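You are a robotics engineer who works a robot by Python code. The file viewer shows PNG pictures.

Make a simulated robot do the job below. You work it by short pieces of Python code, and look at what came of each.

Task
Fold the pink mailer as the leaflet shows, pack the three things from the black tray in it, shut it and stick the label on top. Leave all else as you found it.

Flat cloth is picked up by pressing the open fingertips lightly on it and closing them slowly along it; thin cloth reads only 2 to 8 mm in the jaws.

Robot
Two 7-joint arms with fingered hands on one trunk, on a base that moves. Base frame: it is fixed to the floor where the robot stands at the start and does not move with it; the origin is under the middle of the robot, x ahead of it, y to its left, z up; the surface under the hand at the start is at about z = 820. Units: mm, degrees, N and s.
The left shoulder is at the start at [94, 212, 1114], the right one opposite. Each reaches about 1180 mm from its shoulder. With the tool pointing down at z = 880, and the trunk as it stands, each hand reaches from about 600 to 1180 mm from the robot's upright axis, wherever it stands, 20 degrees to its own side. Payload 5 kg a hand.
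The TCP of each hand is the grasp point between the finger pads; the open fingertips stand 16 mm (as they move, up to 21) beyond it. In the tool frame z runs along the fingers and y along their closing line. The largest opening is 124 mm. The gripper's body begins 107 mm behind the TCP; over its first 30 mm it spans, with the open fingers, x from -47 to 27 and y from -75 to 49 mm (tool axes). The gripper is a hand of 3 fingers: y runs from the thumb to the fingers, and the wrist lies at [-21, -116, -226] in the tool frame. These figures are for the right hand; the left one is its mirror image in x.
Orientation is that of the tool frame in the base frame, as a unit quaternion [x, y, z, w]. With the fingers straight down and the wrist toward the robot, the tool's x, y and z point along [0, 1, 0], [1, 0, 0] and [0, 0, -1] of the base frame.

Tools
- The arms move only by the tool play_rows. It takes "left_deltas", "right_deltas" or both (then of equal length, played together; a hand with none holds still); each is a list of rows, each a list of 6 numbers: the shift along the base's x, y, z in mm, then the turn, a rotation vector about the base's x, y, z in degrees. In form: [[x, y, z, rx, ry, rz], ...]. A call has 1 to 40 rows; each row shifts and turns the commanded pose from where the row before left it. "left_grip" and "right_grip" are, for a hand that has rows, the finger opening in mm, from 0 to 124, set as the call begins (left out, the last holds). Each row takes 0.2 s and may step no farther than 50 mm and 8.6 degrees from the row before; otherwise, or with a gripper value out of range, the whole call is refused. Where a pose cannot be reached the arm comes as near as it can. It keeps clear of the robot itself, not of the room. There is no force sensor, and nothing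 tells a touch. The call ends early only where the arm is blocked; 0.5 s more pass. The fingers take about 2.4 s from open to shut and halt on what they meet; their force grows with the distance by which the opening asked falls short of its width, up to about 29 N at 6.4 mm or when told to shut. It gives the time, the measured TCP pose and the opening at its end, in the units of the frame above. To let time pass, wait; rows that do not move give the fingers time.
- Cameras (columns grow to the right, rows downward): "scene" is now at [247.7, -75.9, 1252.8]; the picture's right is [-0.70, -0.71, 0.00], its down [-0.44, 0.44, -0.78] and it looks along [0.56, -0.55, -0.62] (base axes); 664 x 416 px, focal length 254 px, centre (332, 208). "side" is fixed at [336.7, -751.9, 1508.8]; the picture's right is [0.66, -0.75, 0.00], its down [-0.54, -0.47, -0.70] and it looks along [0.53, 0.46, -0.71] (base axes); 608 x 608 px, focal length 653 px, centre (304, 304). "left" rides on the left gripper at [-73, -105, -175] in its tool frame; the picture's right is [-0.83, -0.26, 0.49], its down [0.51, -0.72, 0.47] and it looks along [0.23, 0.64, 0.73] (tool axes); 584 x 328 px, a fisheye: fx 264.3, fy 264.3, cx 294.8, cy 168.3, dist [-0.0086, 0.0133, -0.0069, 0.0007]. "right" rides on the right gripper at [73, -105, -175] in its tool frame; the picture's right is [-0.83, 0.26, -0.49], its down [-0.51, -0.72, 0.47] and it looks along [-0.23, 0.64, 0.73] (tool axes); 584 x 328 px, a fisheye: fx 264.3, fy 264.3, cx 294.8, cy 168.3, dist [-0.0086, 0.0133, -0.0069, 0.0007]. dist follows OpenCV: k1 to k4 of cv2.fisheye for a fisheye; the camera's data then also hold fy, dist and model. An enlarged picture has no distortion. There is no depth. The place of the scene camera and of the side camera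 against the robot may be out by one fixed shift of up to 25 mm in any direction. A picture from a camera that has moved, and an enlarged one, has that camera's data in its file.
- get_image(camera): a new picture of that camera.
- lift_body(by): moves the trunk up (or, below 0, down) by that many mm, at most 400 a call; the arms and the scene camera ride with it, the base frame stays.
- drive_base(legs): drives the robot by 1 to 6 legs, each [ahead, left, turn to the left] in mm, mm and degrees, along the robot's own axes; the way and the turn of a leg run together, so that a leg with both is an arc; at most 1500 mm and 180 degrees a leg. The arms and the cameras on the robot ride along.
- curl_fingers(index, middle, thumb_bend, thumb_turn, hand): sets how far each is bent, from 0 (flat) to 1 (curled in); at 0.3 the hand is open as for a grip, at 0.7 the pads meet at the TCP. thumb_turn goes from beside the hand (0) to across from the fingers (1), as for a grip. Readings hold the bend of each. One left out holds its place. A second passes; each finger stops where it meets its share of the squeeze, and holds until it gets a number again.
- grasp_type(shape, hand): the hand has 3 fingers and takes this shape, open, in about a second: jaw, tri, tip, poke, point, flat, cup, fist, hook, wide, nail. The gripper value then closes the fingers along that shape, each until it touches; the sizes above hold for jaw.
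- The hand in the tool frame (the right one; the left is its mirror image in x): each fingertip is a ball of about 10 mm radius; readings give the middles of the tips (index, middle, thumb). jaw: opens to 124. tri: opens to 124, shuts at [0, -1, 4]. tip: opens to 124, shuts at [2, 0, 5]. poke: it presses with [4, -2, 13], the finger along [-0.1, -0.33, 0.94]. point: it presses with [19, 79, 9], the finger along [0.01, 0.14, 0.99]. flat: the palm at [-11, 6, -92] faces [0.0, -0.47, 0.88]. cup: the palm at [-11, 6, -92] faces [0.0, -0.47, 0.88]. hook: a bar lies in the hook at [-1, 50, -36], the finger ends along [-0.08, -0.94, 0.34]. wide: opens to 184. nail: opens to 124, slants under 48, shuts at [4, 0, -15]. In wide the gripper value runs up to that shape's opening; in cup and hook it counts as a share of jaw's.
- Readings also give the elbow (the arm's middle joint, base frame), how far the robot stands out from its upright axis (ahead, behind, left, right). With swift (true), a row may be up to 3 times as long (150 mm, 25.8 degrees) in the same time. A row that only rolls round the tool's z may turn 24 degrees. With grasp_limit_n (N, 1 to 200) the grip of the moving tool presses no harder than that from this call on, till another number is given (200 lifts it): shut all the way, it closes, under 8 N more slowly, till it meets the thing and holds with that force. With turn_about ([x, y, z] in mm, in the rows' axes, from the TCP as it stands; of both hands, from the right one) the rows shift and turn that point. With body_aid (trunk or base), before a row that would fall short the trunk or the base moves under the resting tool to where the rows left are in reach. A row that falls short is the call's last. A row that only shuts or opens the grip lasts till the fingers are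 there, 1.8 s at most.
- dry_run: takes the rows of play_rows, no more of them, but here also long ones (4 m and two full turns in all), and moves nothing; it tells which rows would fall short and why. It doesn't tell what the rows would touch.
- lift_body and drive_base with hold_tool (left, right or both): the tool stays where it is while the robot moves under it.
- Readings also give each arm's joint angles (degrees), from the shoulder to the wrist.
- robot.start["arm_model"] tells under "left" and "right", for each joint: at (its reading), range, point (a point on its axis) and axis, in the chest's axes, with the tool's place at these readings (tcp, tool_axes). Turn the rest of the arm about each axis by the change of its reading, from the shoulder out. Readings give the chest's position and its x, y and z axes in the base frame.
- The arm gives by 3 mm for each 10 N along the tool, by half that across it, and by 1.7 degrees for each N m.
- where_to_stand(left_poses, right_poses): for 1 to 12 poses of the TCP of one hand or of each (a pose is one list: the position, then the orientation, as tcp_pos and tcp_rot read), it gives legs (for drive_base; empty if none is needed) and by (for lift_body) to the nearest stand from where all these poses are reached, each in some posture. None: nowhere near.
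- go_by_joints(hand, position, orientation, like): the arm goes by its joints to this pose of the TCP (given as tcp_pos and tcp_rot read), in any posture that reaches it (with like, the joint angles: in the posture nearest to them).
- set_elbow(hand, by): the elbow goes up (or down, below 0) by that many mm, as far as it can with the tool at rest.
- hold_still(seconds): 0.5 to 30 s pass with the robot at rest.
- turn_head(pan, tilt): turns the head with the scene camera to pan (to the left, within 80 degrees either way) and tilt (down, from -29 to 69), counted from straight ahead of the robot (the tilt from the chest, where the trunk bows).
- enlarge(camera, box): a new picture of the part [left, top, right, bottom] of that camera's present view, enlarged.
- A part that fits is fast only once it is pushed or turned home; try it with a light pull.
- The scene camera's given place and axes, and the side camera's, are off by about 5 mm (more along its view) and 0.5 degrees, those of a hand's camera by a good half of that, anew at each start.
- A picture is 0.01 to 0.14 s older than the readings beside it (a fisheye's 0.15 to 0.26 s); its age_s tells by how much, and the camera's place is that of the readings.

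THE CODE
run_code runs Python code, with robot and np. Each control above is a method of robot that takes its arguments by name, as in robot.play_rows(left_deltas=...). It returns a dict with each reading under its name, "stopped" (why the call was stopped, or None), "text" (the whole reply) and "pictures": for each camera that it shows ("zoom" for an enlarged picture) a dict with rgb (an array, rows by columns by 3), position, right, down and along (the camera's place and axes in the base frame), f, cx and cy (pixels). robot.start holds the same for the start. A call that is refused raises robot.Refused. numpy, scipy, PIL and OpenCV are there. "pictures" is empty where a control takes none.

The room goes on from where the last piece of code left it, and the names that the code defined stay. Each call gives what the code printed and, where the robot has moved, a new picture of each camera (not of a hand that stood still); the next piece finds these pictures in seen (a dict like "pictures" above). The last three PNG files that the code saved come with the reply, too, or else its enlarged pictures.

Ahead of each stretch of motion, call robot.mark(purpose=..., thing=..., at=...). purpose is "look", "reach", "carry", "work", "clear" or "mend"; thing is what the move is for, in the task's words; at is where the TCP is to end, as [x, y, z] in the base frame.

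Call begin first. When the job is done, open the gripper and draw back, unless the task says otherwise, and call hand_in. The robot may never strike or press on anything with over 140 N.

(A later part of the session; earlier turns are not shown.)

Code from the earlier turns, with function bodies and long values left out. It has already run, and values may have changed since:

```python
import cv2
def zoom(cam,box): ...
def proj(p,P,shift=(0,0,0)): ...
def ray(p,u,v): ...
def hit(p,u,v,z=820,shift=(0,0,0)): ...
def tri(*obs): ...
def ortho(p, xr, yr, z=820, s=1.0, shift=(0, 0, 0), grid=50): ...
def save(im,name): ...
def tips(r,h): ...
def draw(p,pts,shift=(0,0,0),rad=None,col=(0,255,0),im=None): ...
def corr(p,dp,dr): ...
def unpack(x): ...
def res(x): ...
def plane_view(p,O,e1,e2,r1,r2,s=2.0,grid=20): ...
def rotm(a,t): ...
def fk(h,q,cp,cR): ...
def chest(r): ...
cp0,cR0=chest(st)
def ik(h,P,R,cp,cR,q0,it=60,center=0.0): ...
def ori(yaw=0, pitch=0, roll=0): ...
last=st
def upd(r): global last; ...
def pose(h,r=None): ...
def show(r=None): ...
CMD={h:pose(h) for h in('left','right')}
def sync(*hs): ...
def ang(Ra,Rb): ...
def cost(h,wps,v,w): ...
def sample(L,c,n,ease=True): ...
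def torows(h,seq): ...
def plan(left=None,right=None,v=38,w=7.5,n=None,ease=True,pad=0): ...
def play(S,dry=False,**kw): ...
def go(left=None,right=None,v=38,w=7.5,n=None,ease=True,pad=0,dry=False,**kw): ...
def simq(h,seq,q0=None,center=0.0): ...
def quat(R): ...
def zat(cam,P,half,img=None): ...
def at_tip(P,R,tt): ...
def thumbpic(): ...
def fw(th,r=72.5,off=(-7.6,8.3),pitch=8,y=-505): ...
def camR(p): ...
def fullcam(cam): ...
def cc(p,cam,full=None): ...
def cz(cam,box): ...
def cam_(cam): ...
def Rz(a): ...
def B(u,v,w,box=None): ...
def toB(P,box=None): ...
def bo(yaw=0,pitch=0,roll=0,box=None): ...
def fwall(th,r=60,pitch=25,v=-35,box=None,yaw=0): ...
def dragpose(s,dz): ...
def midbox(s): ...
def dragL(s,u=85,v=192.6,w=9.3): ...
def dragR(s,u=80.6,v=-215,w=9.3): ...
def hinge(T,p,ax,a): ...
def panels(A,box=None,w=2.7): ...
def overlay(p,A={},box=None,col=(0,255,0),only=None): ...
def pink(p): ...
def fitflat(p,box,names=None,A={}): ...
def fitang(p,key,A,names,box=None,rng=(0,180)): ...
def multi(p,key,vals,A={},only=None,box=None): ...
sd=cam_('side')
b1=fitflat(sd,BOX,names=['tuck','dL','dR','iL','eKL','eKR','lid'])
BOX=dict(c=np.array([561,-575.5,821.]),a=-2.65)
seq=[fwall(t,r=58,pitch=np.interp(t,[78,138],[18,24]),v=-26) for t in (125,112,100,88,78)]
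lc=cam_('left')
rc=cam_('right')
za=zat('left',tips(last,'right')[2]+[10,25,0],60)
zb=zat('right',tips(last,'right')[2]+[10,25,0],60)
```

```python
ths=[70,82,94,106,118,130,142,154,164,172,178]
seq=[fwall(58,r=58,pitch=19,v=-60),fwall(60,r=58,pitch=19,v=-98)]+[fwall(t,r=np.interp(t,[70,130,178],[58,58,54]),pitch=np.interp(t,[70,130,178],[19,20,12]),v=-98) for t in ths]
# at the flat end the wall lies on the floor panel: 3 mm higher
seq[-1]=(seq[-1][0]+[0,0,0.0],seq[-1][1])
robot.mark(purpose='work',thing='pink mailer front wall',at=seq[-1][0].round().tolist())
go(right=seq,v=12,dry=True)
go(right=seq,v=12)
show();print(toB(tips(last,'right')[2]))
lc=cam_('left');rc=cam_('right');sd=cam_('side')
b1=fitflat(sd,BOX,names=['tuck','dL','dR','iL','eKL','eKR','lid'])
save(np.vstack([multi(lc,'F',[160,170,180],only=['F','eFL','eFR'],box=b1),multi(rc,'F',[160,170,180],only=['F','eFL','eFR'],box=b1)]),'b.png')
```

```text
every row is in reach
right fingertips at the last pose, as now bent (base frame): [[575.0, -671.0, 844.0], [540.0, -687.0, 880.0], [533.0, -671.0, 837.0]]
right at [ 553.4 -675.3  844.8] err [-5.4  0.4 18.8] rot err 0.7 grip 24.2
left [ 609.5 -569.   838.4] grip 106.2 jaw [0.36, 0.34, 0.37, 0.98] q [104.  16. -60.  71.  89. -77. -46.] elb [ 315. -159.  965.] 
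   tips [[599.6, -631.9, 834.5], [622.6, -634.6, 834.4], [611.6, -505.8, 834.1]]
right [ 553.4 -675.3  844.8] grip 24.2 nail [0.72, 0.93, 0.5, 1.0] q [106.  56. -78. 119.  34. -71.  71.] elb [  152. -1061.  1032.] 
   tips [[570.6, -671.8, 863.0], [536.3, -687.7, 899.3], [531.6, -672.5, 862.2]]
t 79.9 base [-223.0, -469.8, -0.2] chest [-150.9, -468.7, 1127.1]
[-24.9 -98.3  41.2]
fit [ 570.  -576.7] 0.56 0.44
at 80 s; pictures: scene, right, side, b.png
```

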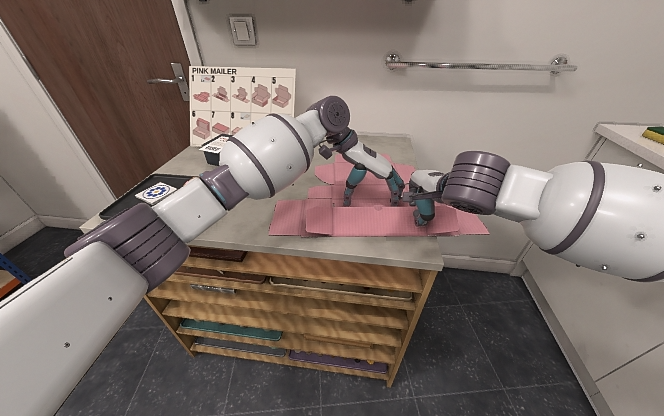

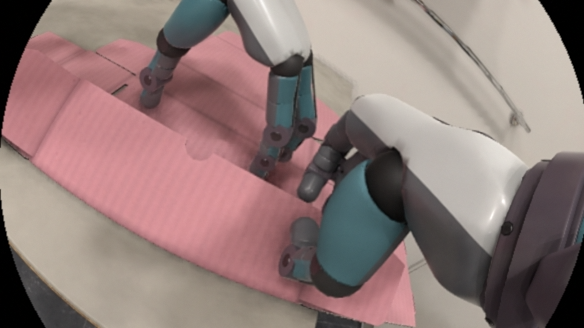

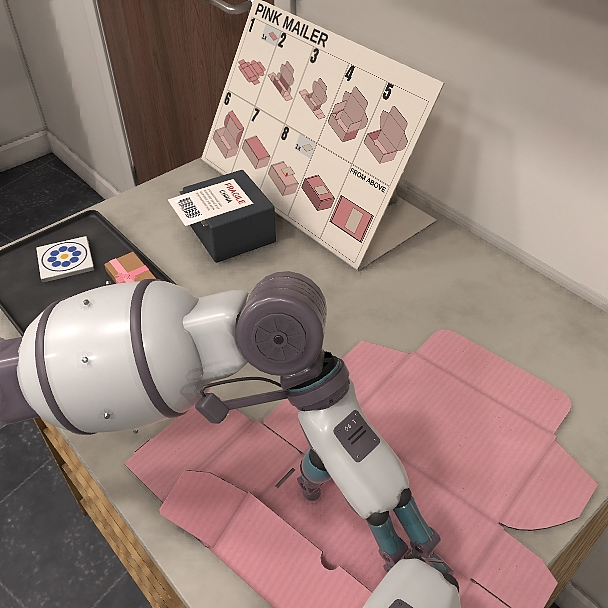

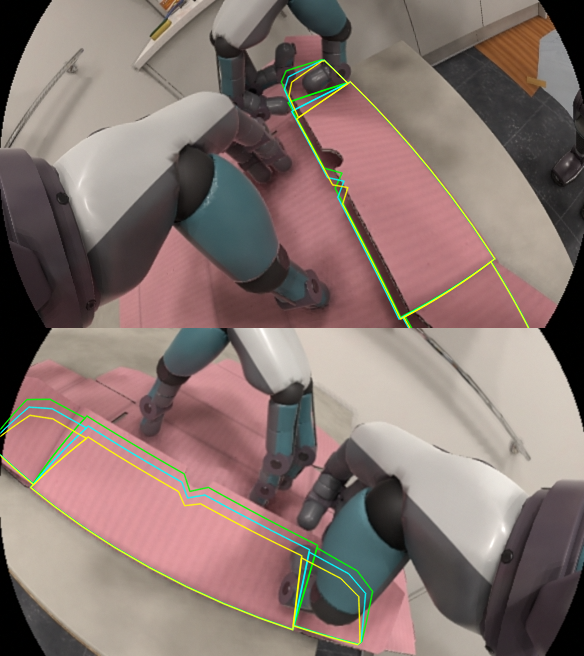

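```python
print(last['stopped'])
BOX=dict(c=np.array([569.5,-577.3,821.]),a=0.5)
seq=[fwall(t,r=np.interp(t,[70,130,178],[58,58,54]),pitch=np.interp(t,[70,130,178],[19,20,12]),v=-98) for t in (150,135,120,105,90,78,67)]
robot.mark(purpose='clear',thing='pink mailer front wall',at=seq[-1][0].round().tolist())
go(right=seq,v=14)
show();print(toB(tips(last,'right')[2]))
lc=cam_('left');rc=cam_('right');sd=cam_('side')
b1=fitflat(sd,BOX,names=['tuck','dL','dR','iL','eKL','eKR','lid'])
za=zat('left',B(-90,-40,60),70);zb=zat('right',B(-90,-40,60),70)
save(np.hstack([multi(za,'F',[70,80,90],only=['F','eFL','eFR']),multi(zb,'F',[70,80,90],only=['F','eFL','eFR'])]),'a.png')
```

```text
None
right at [ 483.  -678.2  866.2] err [-3.3  0.   2.9] rot err 0.2 grip 22.5
left [ 609.5 -570.4  837.9] grip 108.2 jaw [0.36, 0.35, 0.35, 0.98] q [104.  15. -60.  71.  90. -78. -46.] elb [ 315. -159.  965.] 
   tips [[598.8, -633.2, 834.4], [621.7, -633.7, 834.8], [612.9, -505.5, 832.9]]
right [ 483.  -678.2  866.2] grip 22.5 nail [0.72, 0.93, 0.5, 1.0] q [103.  64. -77. 133.  26. -72.  75.] elb [  102. -1096.  1031.] 
   tips [[497.8, -673.7, 886.3], [459.2, -691.0, 919.5], [456.2, -676.3, 875.3]]
t 82.5 base [-223.0, -469.8, -0.2] chest [-147.1, -469.0, 1126.3]
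[-114.2  -98.    54.3]
fit [ 570.  -576.7] 0.56 0.44
at 83 s; pictures: scene, right, side, a.png
```

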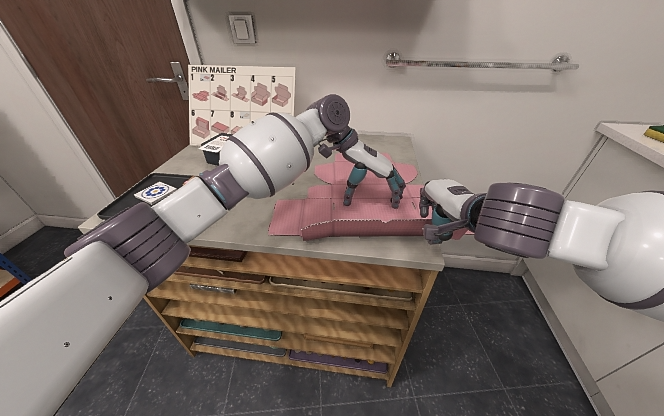

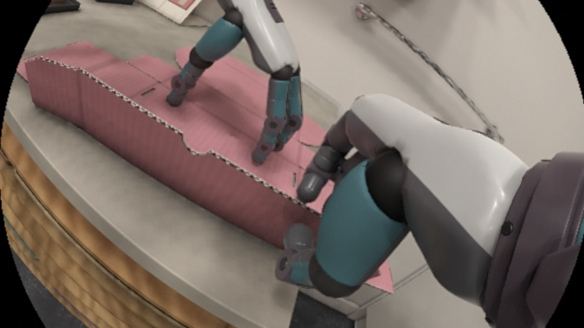

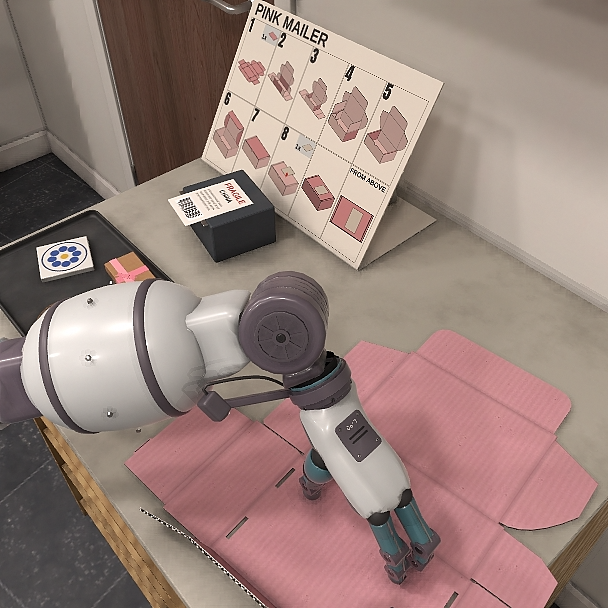

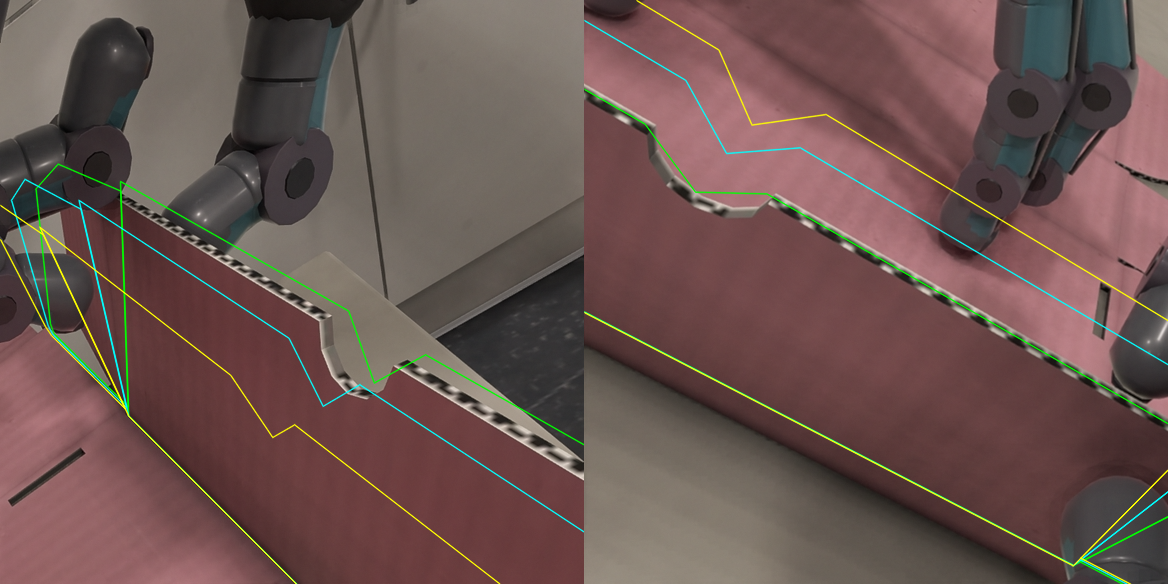

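```python
def caps(h,P,R,tp,curl=(False,False)):
    m=np.array([1,1,1.]) if h=='right' else np.array([-1,1,1.])
    C=[('palm',[-22,-62,-160],[-17,35,-98],19),('palm',[-8,-62,-160],[9,35,-98],19),('wrist',[-21,-116,-226],[-21,-116,-226],55),('flange',[-21,-116,-226],[-21,-70,-170],32),
       ('cam',[76,-110,-182],[76,-110,-182],23),('stalk',[76,-114,-190],[0,-105,-205],10)]
    C=[(n,np.array(a)*m,np.array(b)*m,r) for n,a,b,r in C]
    for k,(n,x) in enumerate((('index',9),('middle',-16))):
        b=np.array([x,38,-95.])*m;t=np.array(tp[k],float)
        if t[2]<-40: pip=np.array([x,36,-45.])*m;dip=np.array([x,8,-38.])*m
        else:
            d=t-b;L=np.linalg.norm(d);bul=np.sqrt(max(104**2-L**2,0))/2.2;nn=np.array([0,d[2],-d[1]])/L
            pip=b+d*0.48+nn*bul;dip=b+d*0.79+nn*bul*0.65
        C+=[(n+'1',b,pip,12),(n+'2',pip,dip,12),(n+'3',dip,dip,11.5),(n+'tip',dip,t,9.5)]
    b=np.array([0,-30,-122.]);t=np.array(tp[2],float);d=t-b;L=np.linalg.norm(d);nn=-np.array([0,d[2],-d[1]])/L
    if t[2]<-10: ip=t+np.array([0,-22,-14.])
    else: ip=b+d*0.8+nn*4
    mc=b+(ip-b)*0.6
    C+=[('thenar',b+(mc-b)*0.2,b+(mc-b)*0.7,20),('thumb2',mc,ip,13),('thumbtip',ip,t,11.5)]
    return [(n,P+R@a,P+R@b,r) for n,a,b,r in C]
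def seg_pts(a,b,st=5): return np.linspace(a,b,max(2,int(np.linalg.norm(b-a)/st)+1))
def dist_poly(Q,P):
    o=P[0];e1=(P[1]-o)/np.linalg.norm(P[1]-o);nn=np.cross(e1,P[-1]-o);nn/=np.linalg.norm(nn);e2=np.cross(nn,e1)
    p2=np.c_[(P-o)@e1,(P-o)@e2].astype(np.float32);q=Q-o
    d2=np.array([max(0,-cv2.pointPolygonTest(p2,(float(x),float(y)),True)) for x,y in zip(q@e1,q@e2)])
    return np.hypot(d2,q@nn)
TABLE=np.array([[403,-703,821],[1110,-800,821],[1230,70,821],[523,170,821.]])
def clear(C,A,box=None,thr=6,skip=(),extra=None):
    PN=panels(A,box,w=1.4);PN['table']=TABLE;out={}
    if extra:PN.update(extra)
    for n,a,b,r in C:
        Q=seg_pts(a,b)
        for k,P in PN.items():
            if k.startswith('slot') or k in skip:continue
            d=dist_poly(Q,P).min()-r-(1.3 if k!='table' else 0)
            if d<thr: out[n+'-'+k]=min(out.get(n+'-'+k,99),int(round(d)))
    return out
def clear2(C1,C2):
    best=(1e9,)
    for n,a,b,r in C1:
        Q=seg_pts(a,b,8)
        for m,c,d,s in C2:
            dd=np.linalg.norm(Q[:,None]-seg_pts(c,d,8)[None],axis=2).min()-r-s
            if dd<best[0]:best=(round(float(dd)),n,m)
    return best
def jawtips(h,g):
    s=1 if h=='right' else -1;y=g/2+10
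    return [[8*s,y,5],[-16*s,y,5.5],[0,-y-1,4]]
BEAK=[[2,10,5],[-13,-4,-57],[0,-11,4]]
def blade(th,p,tilt=10,box=None):
    t=np.radians(th);b=np.array([np.cos(t),0,np.sin(t)]);n=np.array([np.sin(t),0,-np.cos(t)]);v=np.array([0,1.,0]);p=np.radians(p)
    z=np.sin(p)*v-np.cos(p)*b;y=np.cos(p)*v+np.sin(p)*b;z=z*np.cos(np.radians(tilt))-n*np.sin(np.radians(tilt));x=np.cross(y,z)
    return Rz((box or BOX)['a'])@np.array([x,y,z]).T
def kwall(th,r,p,v,thb=None,box=None,off=12):
    t=np.radians(th);P=B(76.5+r*np.cos(t)+off*np.sin(t),v,1.5+r*np.sin(t)-off*np.cos(t),box)
    return at_tip(P,blade(min(th,100) if thb is None else thb,p,box=box),[1,0,5])
NB=dict(c=np.array([568,-588,821.]),a=-5.5)
KP=[(0,140,70,-162),(15,138,70,-155),(24,125,68,-110),(35,95,62,-95),(46,66,55,-90),(60,60,50,-88),(90,60,42,-85),(120,60,35,-85),(147,60,28,-85)]
for x0 in(-120,-90,-60):
    q=np.array([110,45,-80,80,-20,60,0.]);print('base',x0)
    for th,r,p,v in KP:
        P,R=kwall(th,r,p,v,box=NB);q,e,m,el=ik('right',P,R,cp0+[x0,-470,0],cR0,q,center=0.2)
        print('  ',th,np.round(q),round(e,1),round(m),el.round(), clear(caps('right',P,R,BEAK),dict(F=73,K=th),NB,thr=3) if x0==-90 else '')
for u,v,roll,pitch in[(-45,70,25,0),(-45,40,25,0),(-50,40,32,0),(-45,30,30,0)]:
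    R=bo(-90,pitch,roll,box=NB);tp=jawtips('left',108);P=B(u,v,13,NB)-R@np.array([0,0,5.])
    Cl=caps('left',P,R,tp);print(u,v,roll,[toB(P+R@np.array(t),NB) for t in tp])
    for th in(130,140,150): print('   ',th,clear(Cl,dict(F=73,K=th),NB,thr=1,skip=('floor','table','oL')))
    print('   ',ik('left',P,R,cp0+[-90,-470,0],cR0,last['left_joint angles'],center=0.2))
```

```text
base -120
   0 [  78.   19.   12.   40.  -77.   90. -172.] 10.3 0 [ 307. -847.  812.] 
   15 [  81.   15.   22.   40.  -84.   95. -172.] 31.1 0 [ 329. -822.  825.] 
   24 [  80.   11.   23.   47.  -85.   97. -172.] 39.4 0 [ 329. -790.  811.] 
   35 [  80.   10.   22.   50.  -85.  103. -172.] 52.7 0 [ 329. -782.  809.] 
   46 [  80.   11.   18.   52.  -85.  109. -172.] 67.9 0 [ 330. -786.  811.] 
   60 [  81.   12.   15.   55.  -86.  111. -172.] 87.1 0 [ 335. -793.  820.] 
   90 [  79.   15.    9.   71.  -87.  110. -172.] 120.8 0 [ 321. -811.  810.] 
   120 [  75.   19.    5.   84.  -88.  107. -172.] 124.4 0 [ 290. -839.  790.] 
   147 [  72.   24.   -1.   91.  -88.  103. -172.] 117.9 0 [ 264. -873.  785.] 
base -90
   0 [  72.   20.   11.   50.  -73.   88. -172.] 2.9 0 [ 301. -852.  779.] {'index2-dR': 0, 'index3-dR': 1, 'indextip-dR': 0, 'thumbtip-dR': 0}
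   15 [  76.   14.   23.   51.  -82.   95. -172.] 22.1 0 [ 330. -814.  788.] {'index2-dR': 0, 'index3-dR': 0, 'indextip-dR': 0, 'thumbtip-dR': 0}
   24 [  75.   10.   25.   56.  -84.   98. -172.] 31.2 0 [ 333. -777.  779.] {'index2-dR': 0, 'index3-dR': 0, 'indextip-lid': 0, 'indextip-dR': 0, 'thumb2-dR': 3, 'thumbtip-lid': 2, 'thumbtip-dR': 0}
   35 [  76.    9.   24.   59.  -85.  104. -172.] 44.6 0 [ 335. -768.  779.] {'palm-dR': 2, 'index1-dR': 3, 'index2-lid': 0, 'index2-dR': 0, 'index3-lid': 0, 'index3-dR': 0, 'indextip-lid': 0, 'indextip-dR': 2, 'thumb2-dR': 3, 'thumbtip-lid': 0, 'thumbtip-dR': 1}
   46 [  76.    9.   21.   61.  -85.  110. -172.] 59.6 0 [ 337. -773.  782.] {'palm-dR': 1, 'index1-dR': 3, 'index2-lid': 0, 'index2-dR': 1, 'index3-lid': 0, 'index3-dR': 3, 'indextip-K': 0, 'indextip-lid': 0, 'thumb2-eKR': 3, 'thumbtip-K': 0, 'thumbtip-eKR': 3}
   60 [  77.   10.   18.   64.  -86.  113. -172.] 78.7 0 [ 343. -780.  790.] {'palm-dR': 1, 'index1-dR': 3, 'index2-lid': 0, 'index2-dR': 2, 'index3-lid': 0, 'indextip-K': 0, 'indextip-lid': 1, 'thumb2-eKR': 3, 'thumbtip-K': 0}
   90 [  75.   14.   12.   78.  -87.  112. -172.] 113.9 0 [ 331. -803.  786.] {'palm-dR': 1, 'index1-lid': 3, 'index2-lid': -1, 'index3-lid': 0, 'indextip-K': 0, 'indextip-lid': 1, 'thumb2-K': 3, 'thumb2-eKR': 3, 'thumbtip-K': 0}
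   120 [  71.   18.    8.   90.  -87.  108. -172.] 118.9 0 [ 301. -833.  770.] {'indextip-K': 1, 'thumbtip-K': -2}
   147 [  68.   23.    2.   97.  -88.  105. -172.] 113.1 0 [ 275. -870.  766.] {'thumbtip-K': -4}
base -60
   0 [  67.   21.   11.   58.  -71.   86. -171.] 0.0 1 [ 297. -859.  755.] 
   15 [  71.   14.   23.   59.  -80.   95. -172.] 15.5 0 [ 331. -809.  761.] 
   24 [  71.    9.   26.   64.  -83.   98. -172.] 24.7 0 [ 338. -770.  754.] 
   35 [  72.    7.   26.   67.  -84.  105. -172.] 37.9 0 [ 343. -756.  756.] 
   46 [  72.    7.   24.   69.  -85.  111. -172.] 52.7 0 [ 345. -759.  758.] 
   60 [  73.    9.   21.   71.  -85.  114. -172.] 71.5 0 [ 353. -767.  767.] 
   90 [  72.   12.   15.   84.  -87.  114. -172.] 107.7 0 [ 343. -792.  765.] 
   120 [  68.   16.   11.   96.  -87.  110. -172.] 113.8 0 [ 313. -825.  752.] 
   147 [  65.   22.    5.  102.  -87.  106. -172.] 108.7 0 [ 285. -865.  750.] 
-45 70 25 [array([-52.3,   6. ,   9.6]), array([-30.3,   6. ,  19.3]), array([-45.4, 135. ,  13.9])]
    130 {}
    140 {'palm-lid': -20, 'palm-tuck': -14, 'palm-dL': -8, 'middle1-lid': 0, 'thenar-lid': 0, 'thenar-dL': 1}
    150 {'palm-lid': -20, 'palm-tuck': -1, 'index1-lid': -11, 'middle1-lid': -13, 'middle2-lid': -5, 'thenar-lid': -17, 'thenar-dL': -21, 'thumb2-dL': -1}
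    (array([ 96.1,  39.9, -66.4, 126. ,  64.3, -63.3, -23.6]), np.float64(4.3626844425653865e-13), np.float64(17.993476926355214), array([350.5,  22.6, 940.9]))
-45 40 25 [array([-52.3, -24. ,   9.6]), array([-30.3, -24. ,  19.3]), array([-45.4, 105. ,  13.9])]
    130 {'flange-lid': 0, 'flange-tuck': -11}
    140 {'palm-lid': -20, 'palm-tuck': -20, 'flange-lid': 1, 'flange-tuck': -9, 'middle1-lid': 0, 'thenar-lid': 0}
    150 {'palm-lid': -20, 'palm-tuck': -1, 'index1-lid': -11, 'middle1-lid': -13, 'middle2-lid': -5, 'thenar-lid': -21, 'thumb2-lid': -1}
    (array([ 97.3,  36.4, -68.2, 125.1,  62. , -64. , -20.5]), np.float64(1.8526747016748862e-13), np.float64(18.919958738753195), array([368.8,  -2.4, 939.7]))
-50 40 32 [array([-56.8, -24. ,   8.8]), array([-36.2, -24. ,  21.1]), array([-50.5, 105. ,  13.8])]
    130 {'index1-F': -12, 'index2-F': -6, 'thenar-F': -9, 'thumb2-F': -3}
    140 {'palm-lid': -8, 'palm-tuck': -19, 'flange-tuck': -25, 'index1-F': -12, 'index2-F': -6, 'thenar-F': -9, 'thumb2-F': -3}
    150 {'palm-lid': -20, 'palm-tuck': -20, 'index1-F': -12, 'index2-F': -6, 'middle1-lid': -13, 'thenar-F': -9, 'thenar-lid': -21, 'thenar-tuck': -13, 'thumb2-F': -3}
    (array([ 94.8,  37.2, -68.1, 129.2,  52.9, -63.3, -19.6]), np.float64(3.0343633959946217e-13), np.float64(14.841785229487925), array([357.3,   3.5, 925.4]))
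-45 30 30 [array([-51.9, -34. ,   9. ]), array([-30.9, -34. ,  20.6]), array([-45.5,  95. ,  13.9])]
    130 {'index1-F': -6, 'index2-F': 0, 'thenar-F': -4}
    140 {'palm-lid': -17, 'palm-tuck': -20, 'flange-lid': 0, 'flange-tuck': -24, 'index1-F': -6, 'index2-F': 0, 'thenar-F': -4}
    150 {'palm-lid': -20, 'palm-tuck': -11, 'index1-F': -6, 'index1-lid': -4, 'index2-F': 0, 'middle1-lid': -12, 'middle2-lid': -2, 'thenar-F': -4, 'thenar-lid': -21, 'thenar-tuck': -6}
    (array([ 96. ,  35.6, -68.7, 127.2,  55. , -63.7, -19.3]), np.float64(2.0166516083319055e-13), np.float64(16.832286527325422), array([367.4,  -7.6, 929.6]))
at 83 s; pictures: none, as the robot has not moved
```

```python
for x0 in(-130,-90):
  for seed in([110,50,-75,90,90,-70,-40],[110,50,-75,60,120,-70,-40]):
    q=np.array(seed,float);print('base',x0)
    for th,r,p,v in KP[::-1]:
        P,R=kwall(th,r,p,v,box=NB);q,e,m,el=ik('right',P,R,cp0+[x0,-470,0],cR0,q,center=0.2)
        print('  ',th,np.round(q),round(e,1),round(m),el.round())
```

```text
base -130
   147 [ 77.  49. -31.  93. 117. -77. -63.] 0.0 38 [  209. -1030.   892.]
   120 [ 75.  41. -22.  87. 117. -83. -65.] 0.0 32 [ 228. -988.  855.]
   90 [ 78.  35. -19.  75. 120. -90. -62.] 0.0 25 [ 262. -946.  848.]
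   60 [ 80.  26. -13.  57. 121. -97. -43.] 0.0 18 [ 296. -889.  837.]
   46 [ 79.  23.  -7.  52. 119. -96. -33.] 0.0 19 [ 298. -864.  823.]
   35 [ 79.  19.   1.  49. 115. -94. -24.] 0.0 21 [ 304. -842.  816.]
   24 [ 80.  17.   7.  45. 111. -90. -16.] 0.0 25 [ 310. -830.  818.]
   15 [ 82.  19.  10.  37. 107. -92. -11.] 0.0 23 [ 318. -847.  836.]
   0 [ 80.  20.  10.  36. 105. -90.   0.] 0.0 25 [ 308. -850.  826.]
base -130
   147 [ 78.  49. -32.  93. 118. -76. -63.] 0.0 39 [  209. -1031.   895.]
   120 [ 75.  41. -22.  87. 117. -83. -65.] 0.0 32 [ 228. -988.  856.]
   90 [ 78.  35. -19.  75. 120. -90. -62.] 0.0 25 [ 262. -946.  848.]
   60 [ 80.  26. -13.  57. 121. -97. -43.] 0.0 18 [ 296. -889.  837.]
   46 [ 79.  23.  -7.  52. 119. -96. -33.] 0.0 19 [ 298. -864.  823.]
   35 [ 79.  19.   1.  49. 115. -94. -24.] 0.0 21 [ 304. -842.  816.]
   24 [ 80.  17.   7.  45. 111. -90. -16.] 0.0 25 [ 310. -830.  818.]
   15 [ 82.  19.  10.  37. 107. -92. -11.] 0.0 23 [ 318. -847.  836.]
   0 [ 80.  20.  10.  36. 105. -90.   0.] 0.0 25 [ 308. -850.  826.]
base -90
   147 [ 73.  52. -29. 100. 119. -74. -61.] 0.0 41 [  217. -1051.   894.]
   120 [ 70.  44. -19.  94. 117. -82. -63.] 0.0 33 [  235. -1004.   845.]
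   90 [ 73.  37. -16.  83. 120. -88. -60.] 0.0 27 [ 269. -962.  830.]
   60 [ 74.  29. -11.  67. 123. -94. -40.] 0.0 21 [ 298. -905.  808.]
   46 [ 72.  25.  -5.  63. 121. -94. -29.] 0.0 21 [ 298. -878.  791.]
   35 [ 72.  21.   2.  60. 118. -91. -19.] 0.0 24 [ 303. -852.  780.]
   24 [ 72.  18.   7.  57. 113. -88. -11.] 0.0 27 [ 308. -838.  778.]
   15 [ 74.  20.  10.  51. 111. -89.  -5.] 0.0 26 [ 312. -853.  789.]
   0 [ 72.  21.   9.  50. 109. -87.   6.] 0.0 28 [ 299. -858.  780.]
base -90
   147 [ 73.  53. -30. 100. 119. -73. -62.] 0.0 42 [  216. -1054.   898.]
   120 [ 70.  44. -19.  94. 117. -82. -63.] 0.0 33 [  235. -1004.   845.]
   90 [ 73.  37. -16.  83. 120. -88. -60.] 0.0 27 [ 269. -962.  830.]
   60 [ 74.  29. -11.  67. 123. -94. -40.] 0.0 21 [ 298. -905.  808.]
   46 [ 72.  25.  -5.  63. 121. -94. -29.] 0.0 21 [ 298. -878.  791.]
   35 [ 72.  21.   2.  60. 118. -91. -19.] 0.0 24 [ 303. -852.  780.]
   24 [ 72.  18.   7.  57. 113. -88. -11.] 0.0 27 [ 308. -838.  778.]
   15 [ 74.  20.  10.  51. 111. -89.  -5.] 0.0 26 [ 312. -853.  789.]
   0 [ 72.  21.   9.  50. 109. -87.   6.] 0.0 28 [ 299. -858.  780.]
at 83 s; pictures: none, as the robot has not moved
```

```python
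BOX=dict(c=np.array([569.5,-577.3,821.]),a=0.5)
robot.mark(purpose='clear',thing='pink mailer',at=(CMD['right'][0]+[-2,-20,70]).round().tolist())
pl,Rl=CMD['left'];pr,Rr=CMD['right']
go(left=[(pl+[0,0,25],Rl),(pl+[25,110,45],Rl)],right=[(pr+[-3,0,45],Rr),(pr+[10,-90,70],Rr)],v=30,left_grip=56)
robot.mark(purpose='reach',thing='pink mailer lid',at=(CMD['left'][0]+[113,0,0]).round().tolist())
r=upd(robot.drive_base(legs=[[113,0,0]]));sync()
r=upd(robot.grasp_type(shape='tip',hand='right'));show()
sd=cam_('side');sc=cz('scene',[230,150,520,330])
b1=fitflat(sd,BOX,names=['tuck','dL','dR','iL','eKL','eKR','lid'])
save(overlay(sc,dict(F=73),b1),'a.png')
```

```text
left at [ 635.6 -460.6  874.2] err [-0.3 -2.2 -1.3] rot err 0.3 grip 54.3
right at [ 493.  -767.2  932.3] err [-3.3  1.  -1. ] rot err 0.1 grip 22.4
left [ 747.9 -458.8  874.2] grip 54.3 jaw [0.52, 0.52, 0.53, 1.0] q [106.  22. -57.  70.  93. -84. -51.] elb [ 418. -104.  989.] 
   tips [[738.9, -496.5, 869.3], [762.5, -496.5, 869.4], [750.1, -419.9, 870.3]]
right [ 605.9 -765.2  930.6] grip 113.8 tip [0.3, 0.93, 0.32, 0.97] q [109.  74. -73. 130.  38. -64.  65.] elb [  146. -1131.  1080.] 
   tips [[673.8, -764.5, 950.2], [583.0, -778.7, 983.6], [540.3, -764.5, 904.6]]
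t 87.7 base [-106.4, -467.9, 0.0] chest [-32.8, -469.4, 1126.7]
fit [ 570.9 -576.9] 0.83 0.48
at 88 s; pictures: scene, right, left, side, a.png
```

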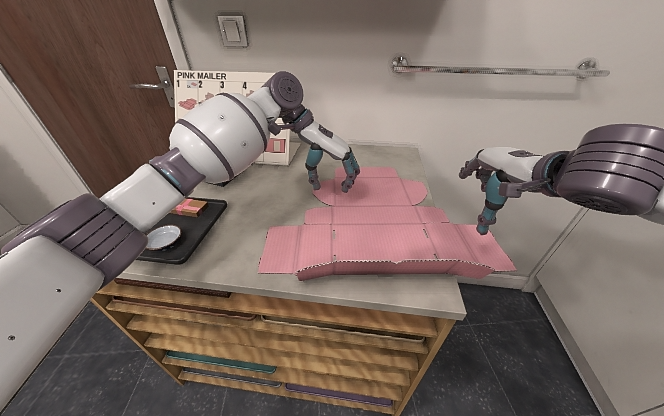

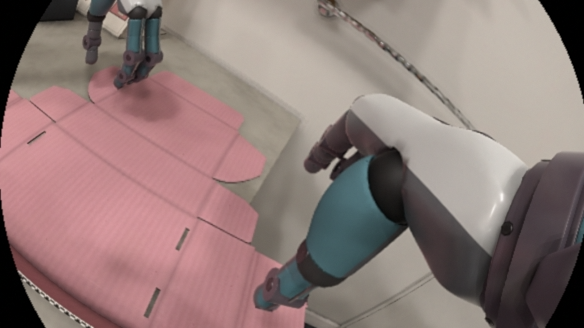

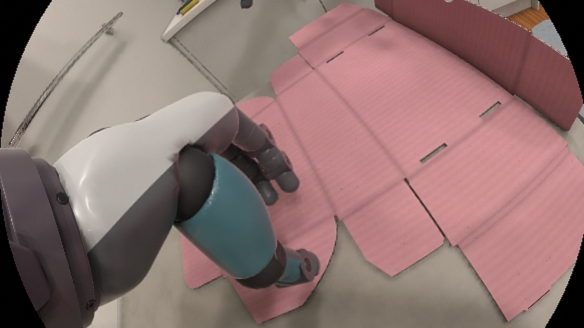

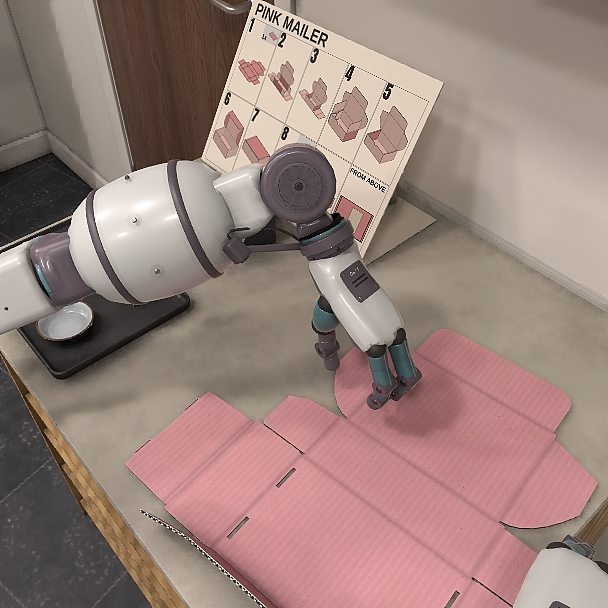

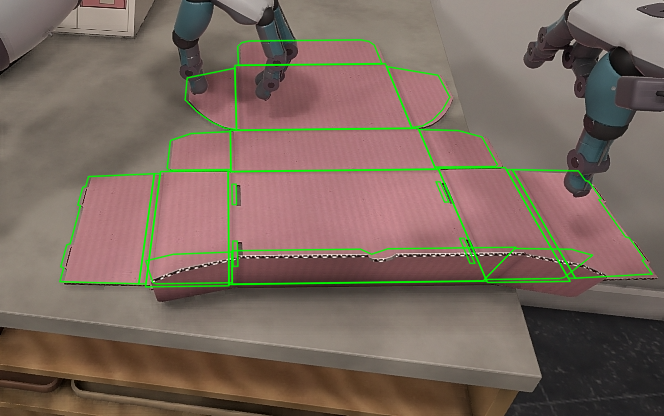

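```python
BOX=dict(c=np.array([570.3,-577.5,821.]),a=0.7)
NB=dict(c=np.array([569,-588,821.]),a=-5.2)
FL=np.array([3.5,38,5.]);RLp=bo(-90,-4)
Lp=[at_tip(B(243,192,40),RLp,FL),at_tip(B(243,189,9.8),RLp,FL)]
Rpre=at_tip(B(215,-205,-8,NB),blade(0,70,box=NB),[1,0,5])
Rp=[at_tip(B(150,-215,85,NB),blade(60,45,box=NB),[1,0,5]),at_tip(B(212,-225,25,NB),blade(10,66,box=NB),[1,0,5]),Rpre]
S=plan(left=Lp,right=Rp,v=30);play(S,dry=True)
def armcaps(h,q):
    cp,cR=chest(last);f=fk(h,q,cp,cR);e,w=f[2][3],f[2][5];return [('upper',f[2][1],e,60),('fore',e+(w-e)*0.35,e+(w-e)*0.6,66),('fore2',e,w,48)]
for (P,R),(q,e,m,el) in list(zip(S['right'],simq('right',S['right'])))[::2]:
    print(np.round(q),el.round(),clear(caps('right',P,R,BEAK)+armcaps('right',q),dict(F=70),NB,thr=15))
```

```text
every row is in reach
left fingertips at the last pose, as now bent (base frame): [[800.0, -384.0, 829.0], [824.0, -383.0, 830.0], [807.0, -307.0, 835.0]]
right fingertips at the last pose, as now bent (base frame): [[835.0, -794.0, 810.0], [777.0, -868.0, 787.0], [698.0, -831.0, 811.0]]
[109.  76. -73. 129.  41. -59.  63.] [  132. -1136.  1083.] {}
[108.  79. -74. 122.  59. -41.  46.] [  109. -1143.  1089.] {}
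[108.  78. -76. 112.  94. -30.  10.] [  111. -1143.  1087.] {}
[103.  74. -71.  99. 130. -38. -27.] [  138. -1133.  1066.] {}
[ 99.  67. -66.  85. 147. -54. -44.] [  183. -1110.  1035.] {}
[ 99.  58. -64.  68. 154. -74. -53.] [  243. -1070.  1007.] {}
[102.  46. -63.  46. 158. -96. -58.] [  317. -1003.   992.] {}
[ 102.   40.  -64.   33.  161. -102.  -52.] [ 345. -965.  979.] {}
[  99.   37.  -62.   27.  164. -101.  -41.] [ 352. -946.  960.] {}
[ 96.  36. -57.  24. 164. -97. -30.] [ 349. -937.  939.] {}
[ 91.  37. -52.  28. 164. -89. -19.] [ 330. -945.  913.] {}
[ 86.  39. -50.  37. 164. -79. -12.] [ 299. -962.  888.] {}
at 88 s; pictures: scene, side
```

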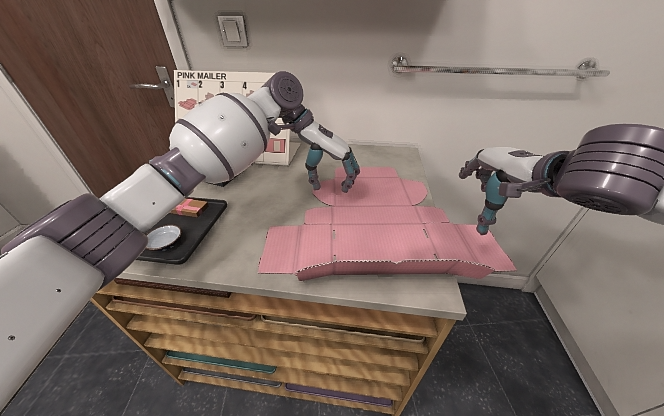

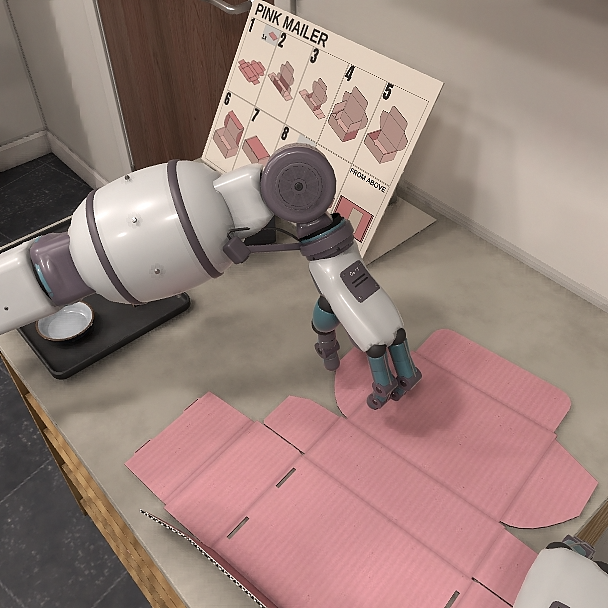

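```python
robot.mark(purpose='reach',thing='pink mailer lid',at=Rpre[0].round().tolist())
play(S,right_grip=2)
robot.mark(purpose='mend',thing='pink mailer',at=at_tip(B(243,141,9.8),RLp,FL)[0].round().tolist())
go(left=[at_tip(B(243,175,9.5),RLp,FL),at_tip(B(241,141,9.5),Rz(-4)@RLp,FL)],v=8)
show();print(last['right_fingertips'])
sd=cam_('side');sc=cz('scene',[230,150,520,330])
b1=fitflat(sd,NB,names=['tuck','dL','dR','iL','eKL','eKR','lid']);b2=fitflat(sc,b1,names=['tuck','dL','dR','iL','eKL','eKR','iR'])
save(overlay(sc,dict(F=70),b2),'a.png')
print(clear(armcaps('right',last['right_joint angles']),dict(F=70),b1,thr=200,skip=('floor','lid','K','tuck','dL','dR','oL','iL','sL','eKL','eFL')))
```

```text
left at [ 807.4 -347.1  837.8] err [ 0.4  0.9 -0.6] rot err 0.4 grip 54.4
right at [ 766.2 -815.5  810.2] err [ 0.5  0.7 -0.9] rot err 0.3 grip 0.0
left at [ 809.  -395.1  838.9] err [0.8 0.8 0.8] rot err 0.4 grip 56.2
left [ 809.  -395.1  838.9] grip 56.2 jaw [0.51, 0.52, 0.52, 1.0] q [108.  20. -58.  54.  91. -87. -64.] elb [ 430. -127. 1004.] 
   tips [[798.0, -432.4, 831.4], [822.1, -432.6, 830.9], [811.4, -356.0, 837.8]]
right [ 766.1 -815.4  810.7] grip 0.0 tip [0.7, 0.97, 0.7, 1.0] q [ 81.  33. -24.  36. 140. -83.  -5.] elb [ 302. -931.  856.] 
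   tips [[766.1, -811.6, 816.7], [778.5, -876.5, 786.9], [754.9, -814.1, 810.3]]
t 95.2 base [-106.4, -467.9, 0.0] chest [-32.5, -469.4, 1126.5]
[[5.3, 1.0, 4.7], [-12.8, -3.9, -65.4], [-1.1, -10.5, 4.0]]
fit [ 557.8 -595.1] -2.7 0.49
fit [ 555.9 -598.8] -2.99 0.45
{'upper-eFR': 99, 'upper-oR': 99, 'upper-sR': 99, 'upper-iR': 99, 'upper-table': 99, 'fore-eFR': 99, 'fore-eKR': 99, 'fore-oR': 99, 'fore-sR': 99, 'fore-iR': 48, 'fore-table': 99, 'fore2-eFR': 99, 'fore2-eKR': 99, 'fore2-oR': 99, 'fore2-sR': 99, 'fore2-iR': 66}
at 95 s; pictures: scene, right, left, side, a.png
```

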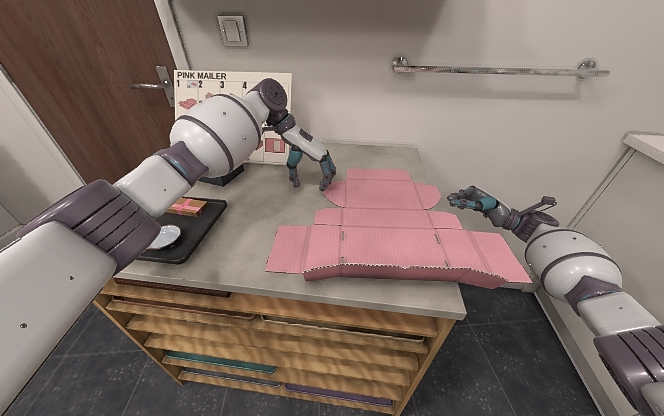

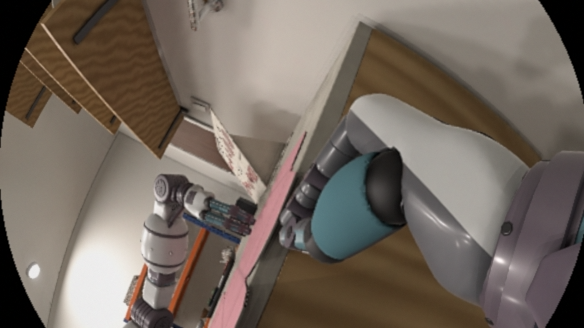

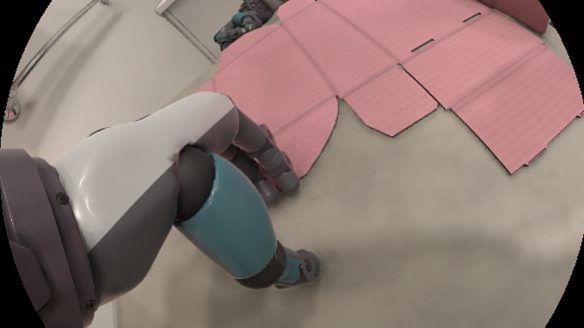

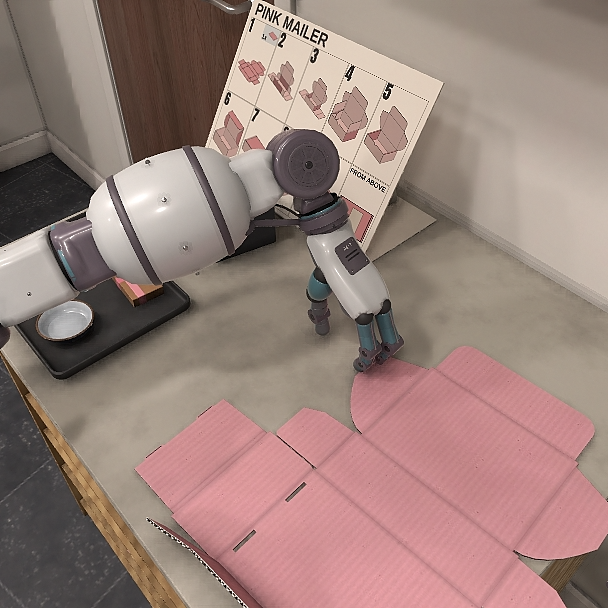

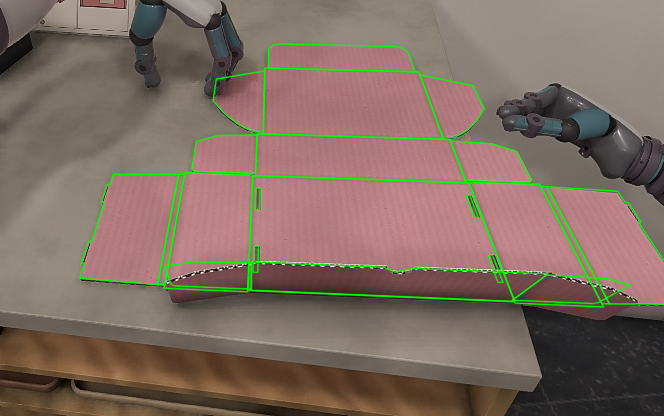

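```python
BOX=dict(c=np.array([557,-596.5,821.]),a=-2.8)
BK=np.array([5.3,1,4.7]);BEAK=last['right_fingertips']
RLh=bo(-90,0,22)
tp=jawtips('left',108)
def holdL(w,u=-47,v=35): return (B(u,v,w)-RLh@np.array([-4,0,4.5]),RLh)
print([toB(holdL(12)[0]+RLh@np.array(t)) for t in tp],clear(caps('left',*holdL(12),tp),dict(F=70),thr=8))
Lp=[(CMD['left'][0]+[-10,10,30],CMD['left'][1]),holdL(45,u=-35),holdL(20)]
def kw(th,r,p,v,thb=None,off=11):
    t=np.radians(th);P=B(76.5+r*np.cos(t)+off*np.sin(t),v,1.5+r*np.sin(t)-off*np.cos(t))
    return at_tip(P,blade(min(th,100) if thb is None else thb,p),BK)
Rp=[at_tip(B(226,-195,-14),blade(0,70),BK),at_tip(B(228,-163,-13),blade(0,70),BK)]
robot.mark(purpose='reach',thing='pink mailer lid',at=Rp[-1][0].round().tolist())
S=plan(left=Lp,right=Rp,v=32);play(S,dry=True);play(S,left_grip=108)
go(left=[holdL(4.5)],v=6,ease=False)
show();print([toB(t) for t in tips(last,'left')],[toB(t) for t in tips(last,'right')])
za=zat('right',tips(last,'right')[0],50);save(za['rgb'],'a.png')
```

```text
[array([-50.5, -29. ,  10. ]), array([-28.1, -29. ,  18.6]), array([-43.5, 100. ,  14. ])] {'indextip-floor': -2, 'indextip-table': 1, 'middletip-floor': 6, 'thumbtip-floor': 0, 'thumbtip-table': 2}
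every row is in reach
left fingertips at the last pose, as now bent (base frame): [[505.0, -595.0, 836.0], [529.0, -597.0, 846.0], [517.0, -519.0, 841.0]]
right fingertips at the last pose, as now bent (base frame): [[780.0, -769.0, 806.0], [793.0, -834.0, 777.0], [766.0, -773.0, 800.0]]
left at [ 514.4 -557.8  843.2] err [ 0.6  1.5 -3.5] rot err 0.2 grip 108.8
right at [ 778.6 -773.   800.2] err [ 1.7  1.3 -1.8] rot err 0.3 grip 0.0
left at [ 513.8 -557.1  839.2] err [0.  2.2 8. ] rot err 1.4 grip 108.7
left [ 513.8 -557.1  839.2] grip 108.7 jaw [0.35, 0.35, 0.34, 0.98] q [ 92.  32. -62. 122.  61. -69. -20.] elb [350. -29. 904.] 
   tips [[506.5, -619.8, 832.9], [527.2, -622.1, 842.2], [519.7, -492.4, 834.6]]
right [ 776.8 -772.1  803. ] grip 0.0 tip [0.7, 1.0, 0.71, 1.0] q [ 82.  29. -25.  33. 138. -84.  -7.] elb [ 322. -903.  855.] 
   tips [[778.3, -767.1, 807.8], [793.8, -837.5, 777.8], [768.4, -771.7, 800.4]]
t 99.7 base [-106.5, -467.9, 0.0] chest [-35.3, -469.2, 1126.4]
[array([-49.3, -25.7,  11.9]), array([-28.5, -27. ,  21.2]), array([-42.3, 102.1,  13.6])] [array([ 229.3, -159.6,  -13.2]), array([ 248.3, -229.1,  -43.2]), array([ 219.7, -164.6,  -20.6])]
at 100 s; pictures: scene, right, left, side, a.png
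```

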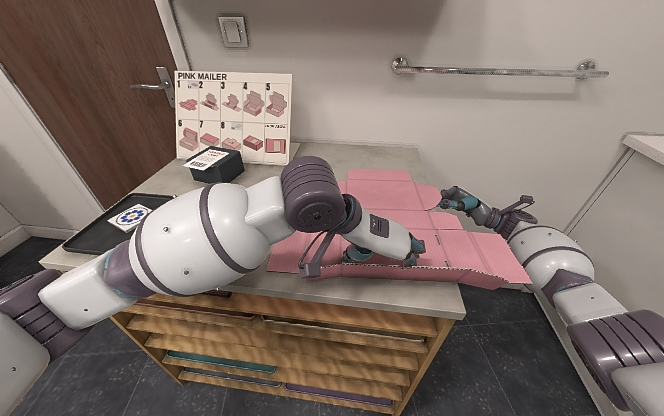

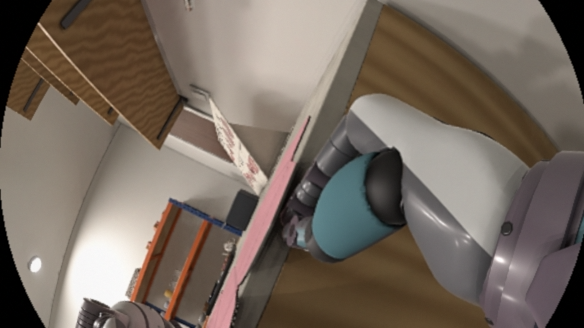

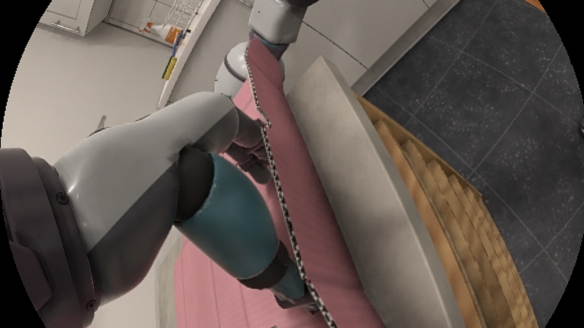

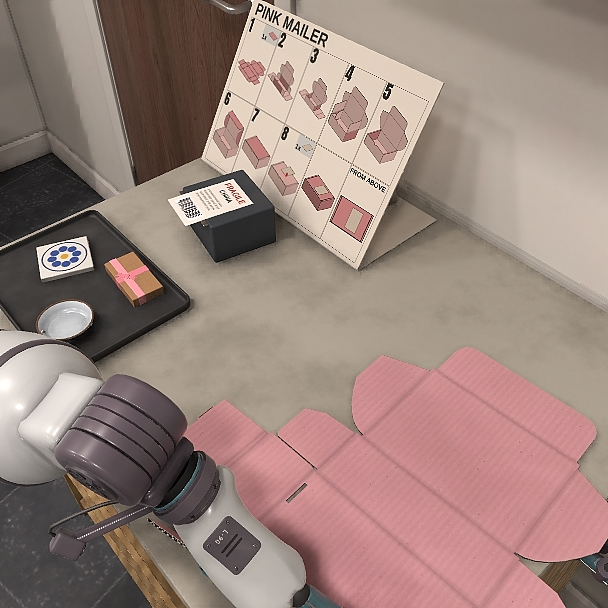

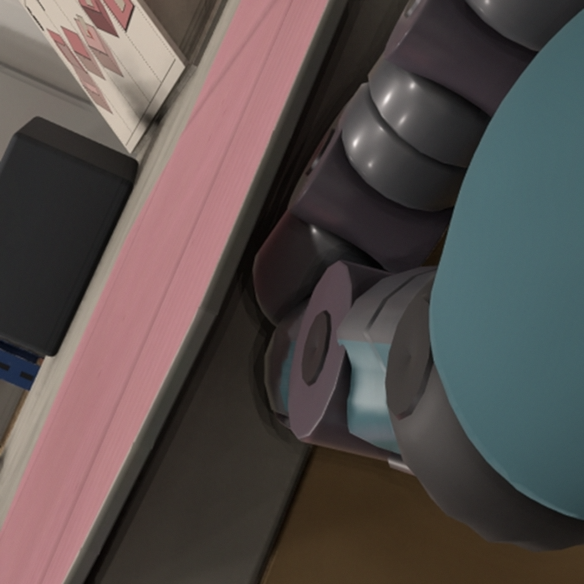

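```python
Rp=[at_tip(B(224,-166,15),blade(6,70),BK),at_tip(B(214,-161,46),blade(16,70),BK),kw(27,122,68,-112),kw(37,95,62,-95),kw(48,68,55,-88)]
robot.mark(purpose='work',thing='pink mailer back wall',at=Rp[-1][0].round().tolist())
S=plan(right=Rp,v=12,w=5);play(S,dry=True)
for (P,R),(q,e,m,el) in list(zip(S['right'],simq('right',S['right'])))[::3]:
    print(np.round(q),el.round(),clear(caps('right',P,R,BEAK)+armcaps('right',q),dict(F=70),thr=12,skip=('lid','dR','K','eKR')))
play(S)
show();print([toB(t) for t in tips(last,'right')])
sd=cam_('side');sc=cz('scene',[230,130,520,310])
save(overlay(sc,dict(F=70,K=48)),'a.png');save(overlay(sd,dict(F=70,K=48)),'b.png')
```

```text
every row is in reach
right fingertips at the last pose, as now bent (base frame): [[686.0, -689.0, 865.0], [729.0, -753.0, 872.0], [685.0, -695.0, 853.0]]
[ 82.  30. -25.  34. 138. -84.  -7.] [ 317. -905.  856.] {'indextip-table': 9}
[ 82.  31. -23.  38. 139. -84. -10.] [ 313. -912.  856.] {}
[ 81.  31. -21.  42. 139. -84. -16.] [ 308. -914.  852.] {}
[ 79.  30. -20.  47. 139. -83. -21.] [ 302. -907.  839.] {'fore-iR': 2}
[ 79.  29. -20.  50. 138. -86. -27.] [ 300. -904.  834.] {'fore-iR': -8, 'fore2-iR': 10}
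[ 79.  30. -21.  54. 136. -90. -34.] [ 300. -908.  838.] {'fore-iR': -9, 'fore2-iR': 9}
right at [ 689.8 -695.7  862.9] err [ 1.9 -1.1  0.3] rot err 0.3 grip 0.0
left [ 513.7 -557.4  839.2] grip 107.1 jaw [0.35, 0.35, 0.35, 0.98] q [ 92.  32. -62. 122.  62. -68. -20.] elb [343. -28. 902.] 
   tips [[504.1, -621.2, 834.0], [527.1, -622.4, 842.9], [517.7, -492.3, 833.5]]
right [ 689.8 -695.7  862.9] grip 0.0 tip [0.7, 1.0, 0.71, 1.0] q [ 79.  30. -22.  55. 134. -92. -38.] elb [ 301. -911.  840.] 
   tips [[686.4, -690.3, 866.1], [729.7, -755.0, 872.6], [686.1, -697.7, 855.2]]
t 103.9 base [-106.5, -467.9, 0.0] chest [-34.5, -468.9, 1128.4]
[array([133.9, -87.4,  45.1]), array([ 180.2, -149.9,   51.6]), array([133.9, -94.7,  34.2])]
at 104 s; pictures: scene, right, side, a.png, b.png
```

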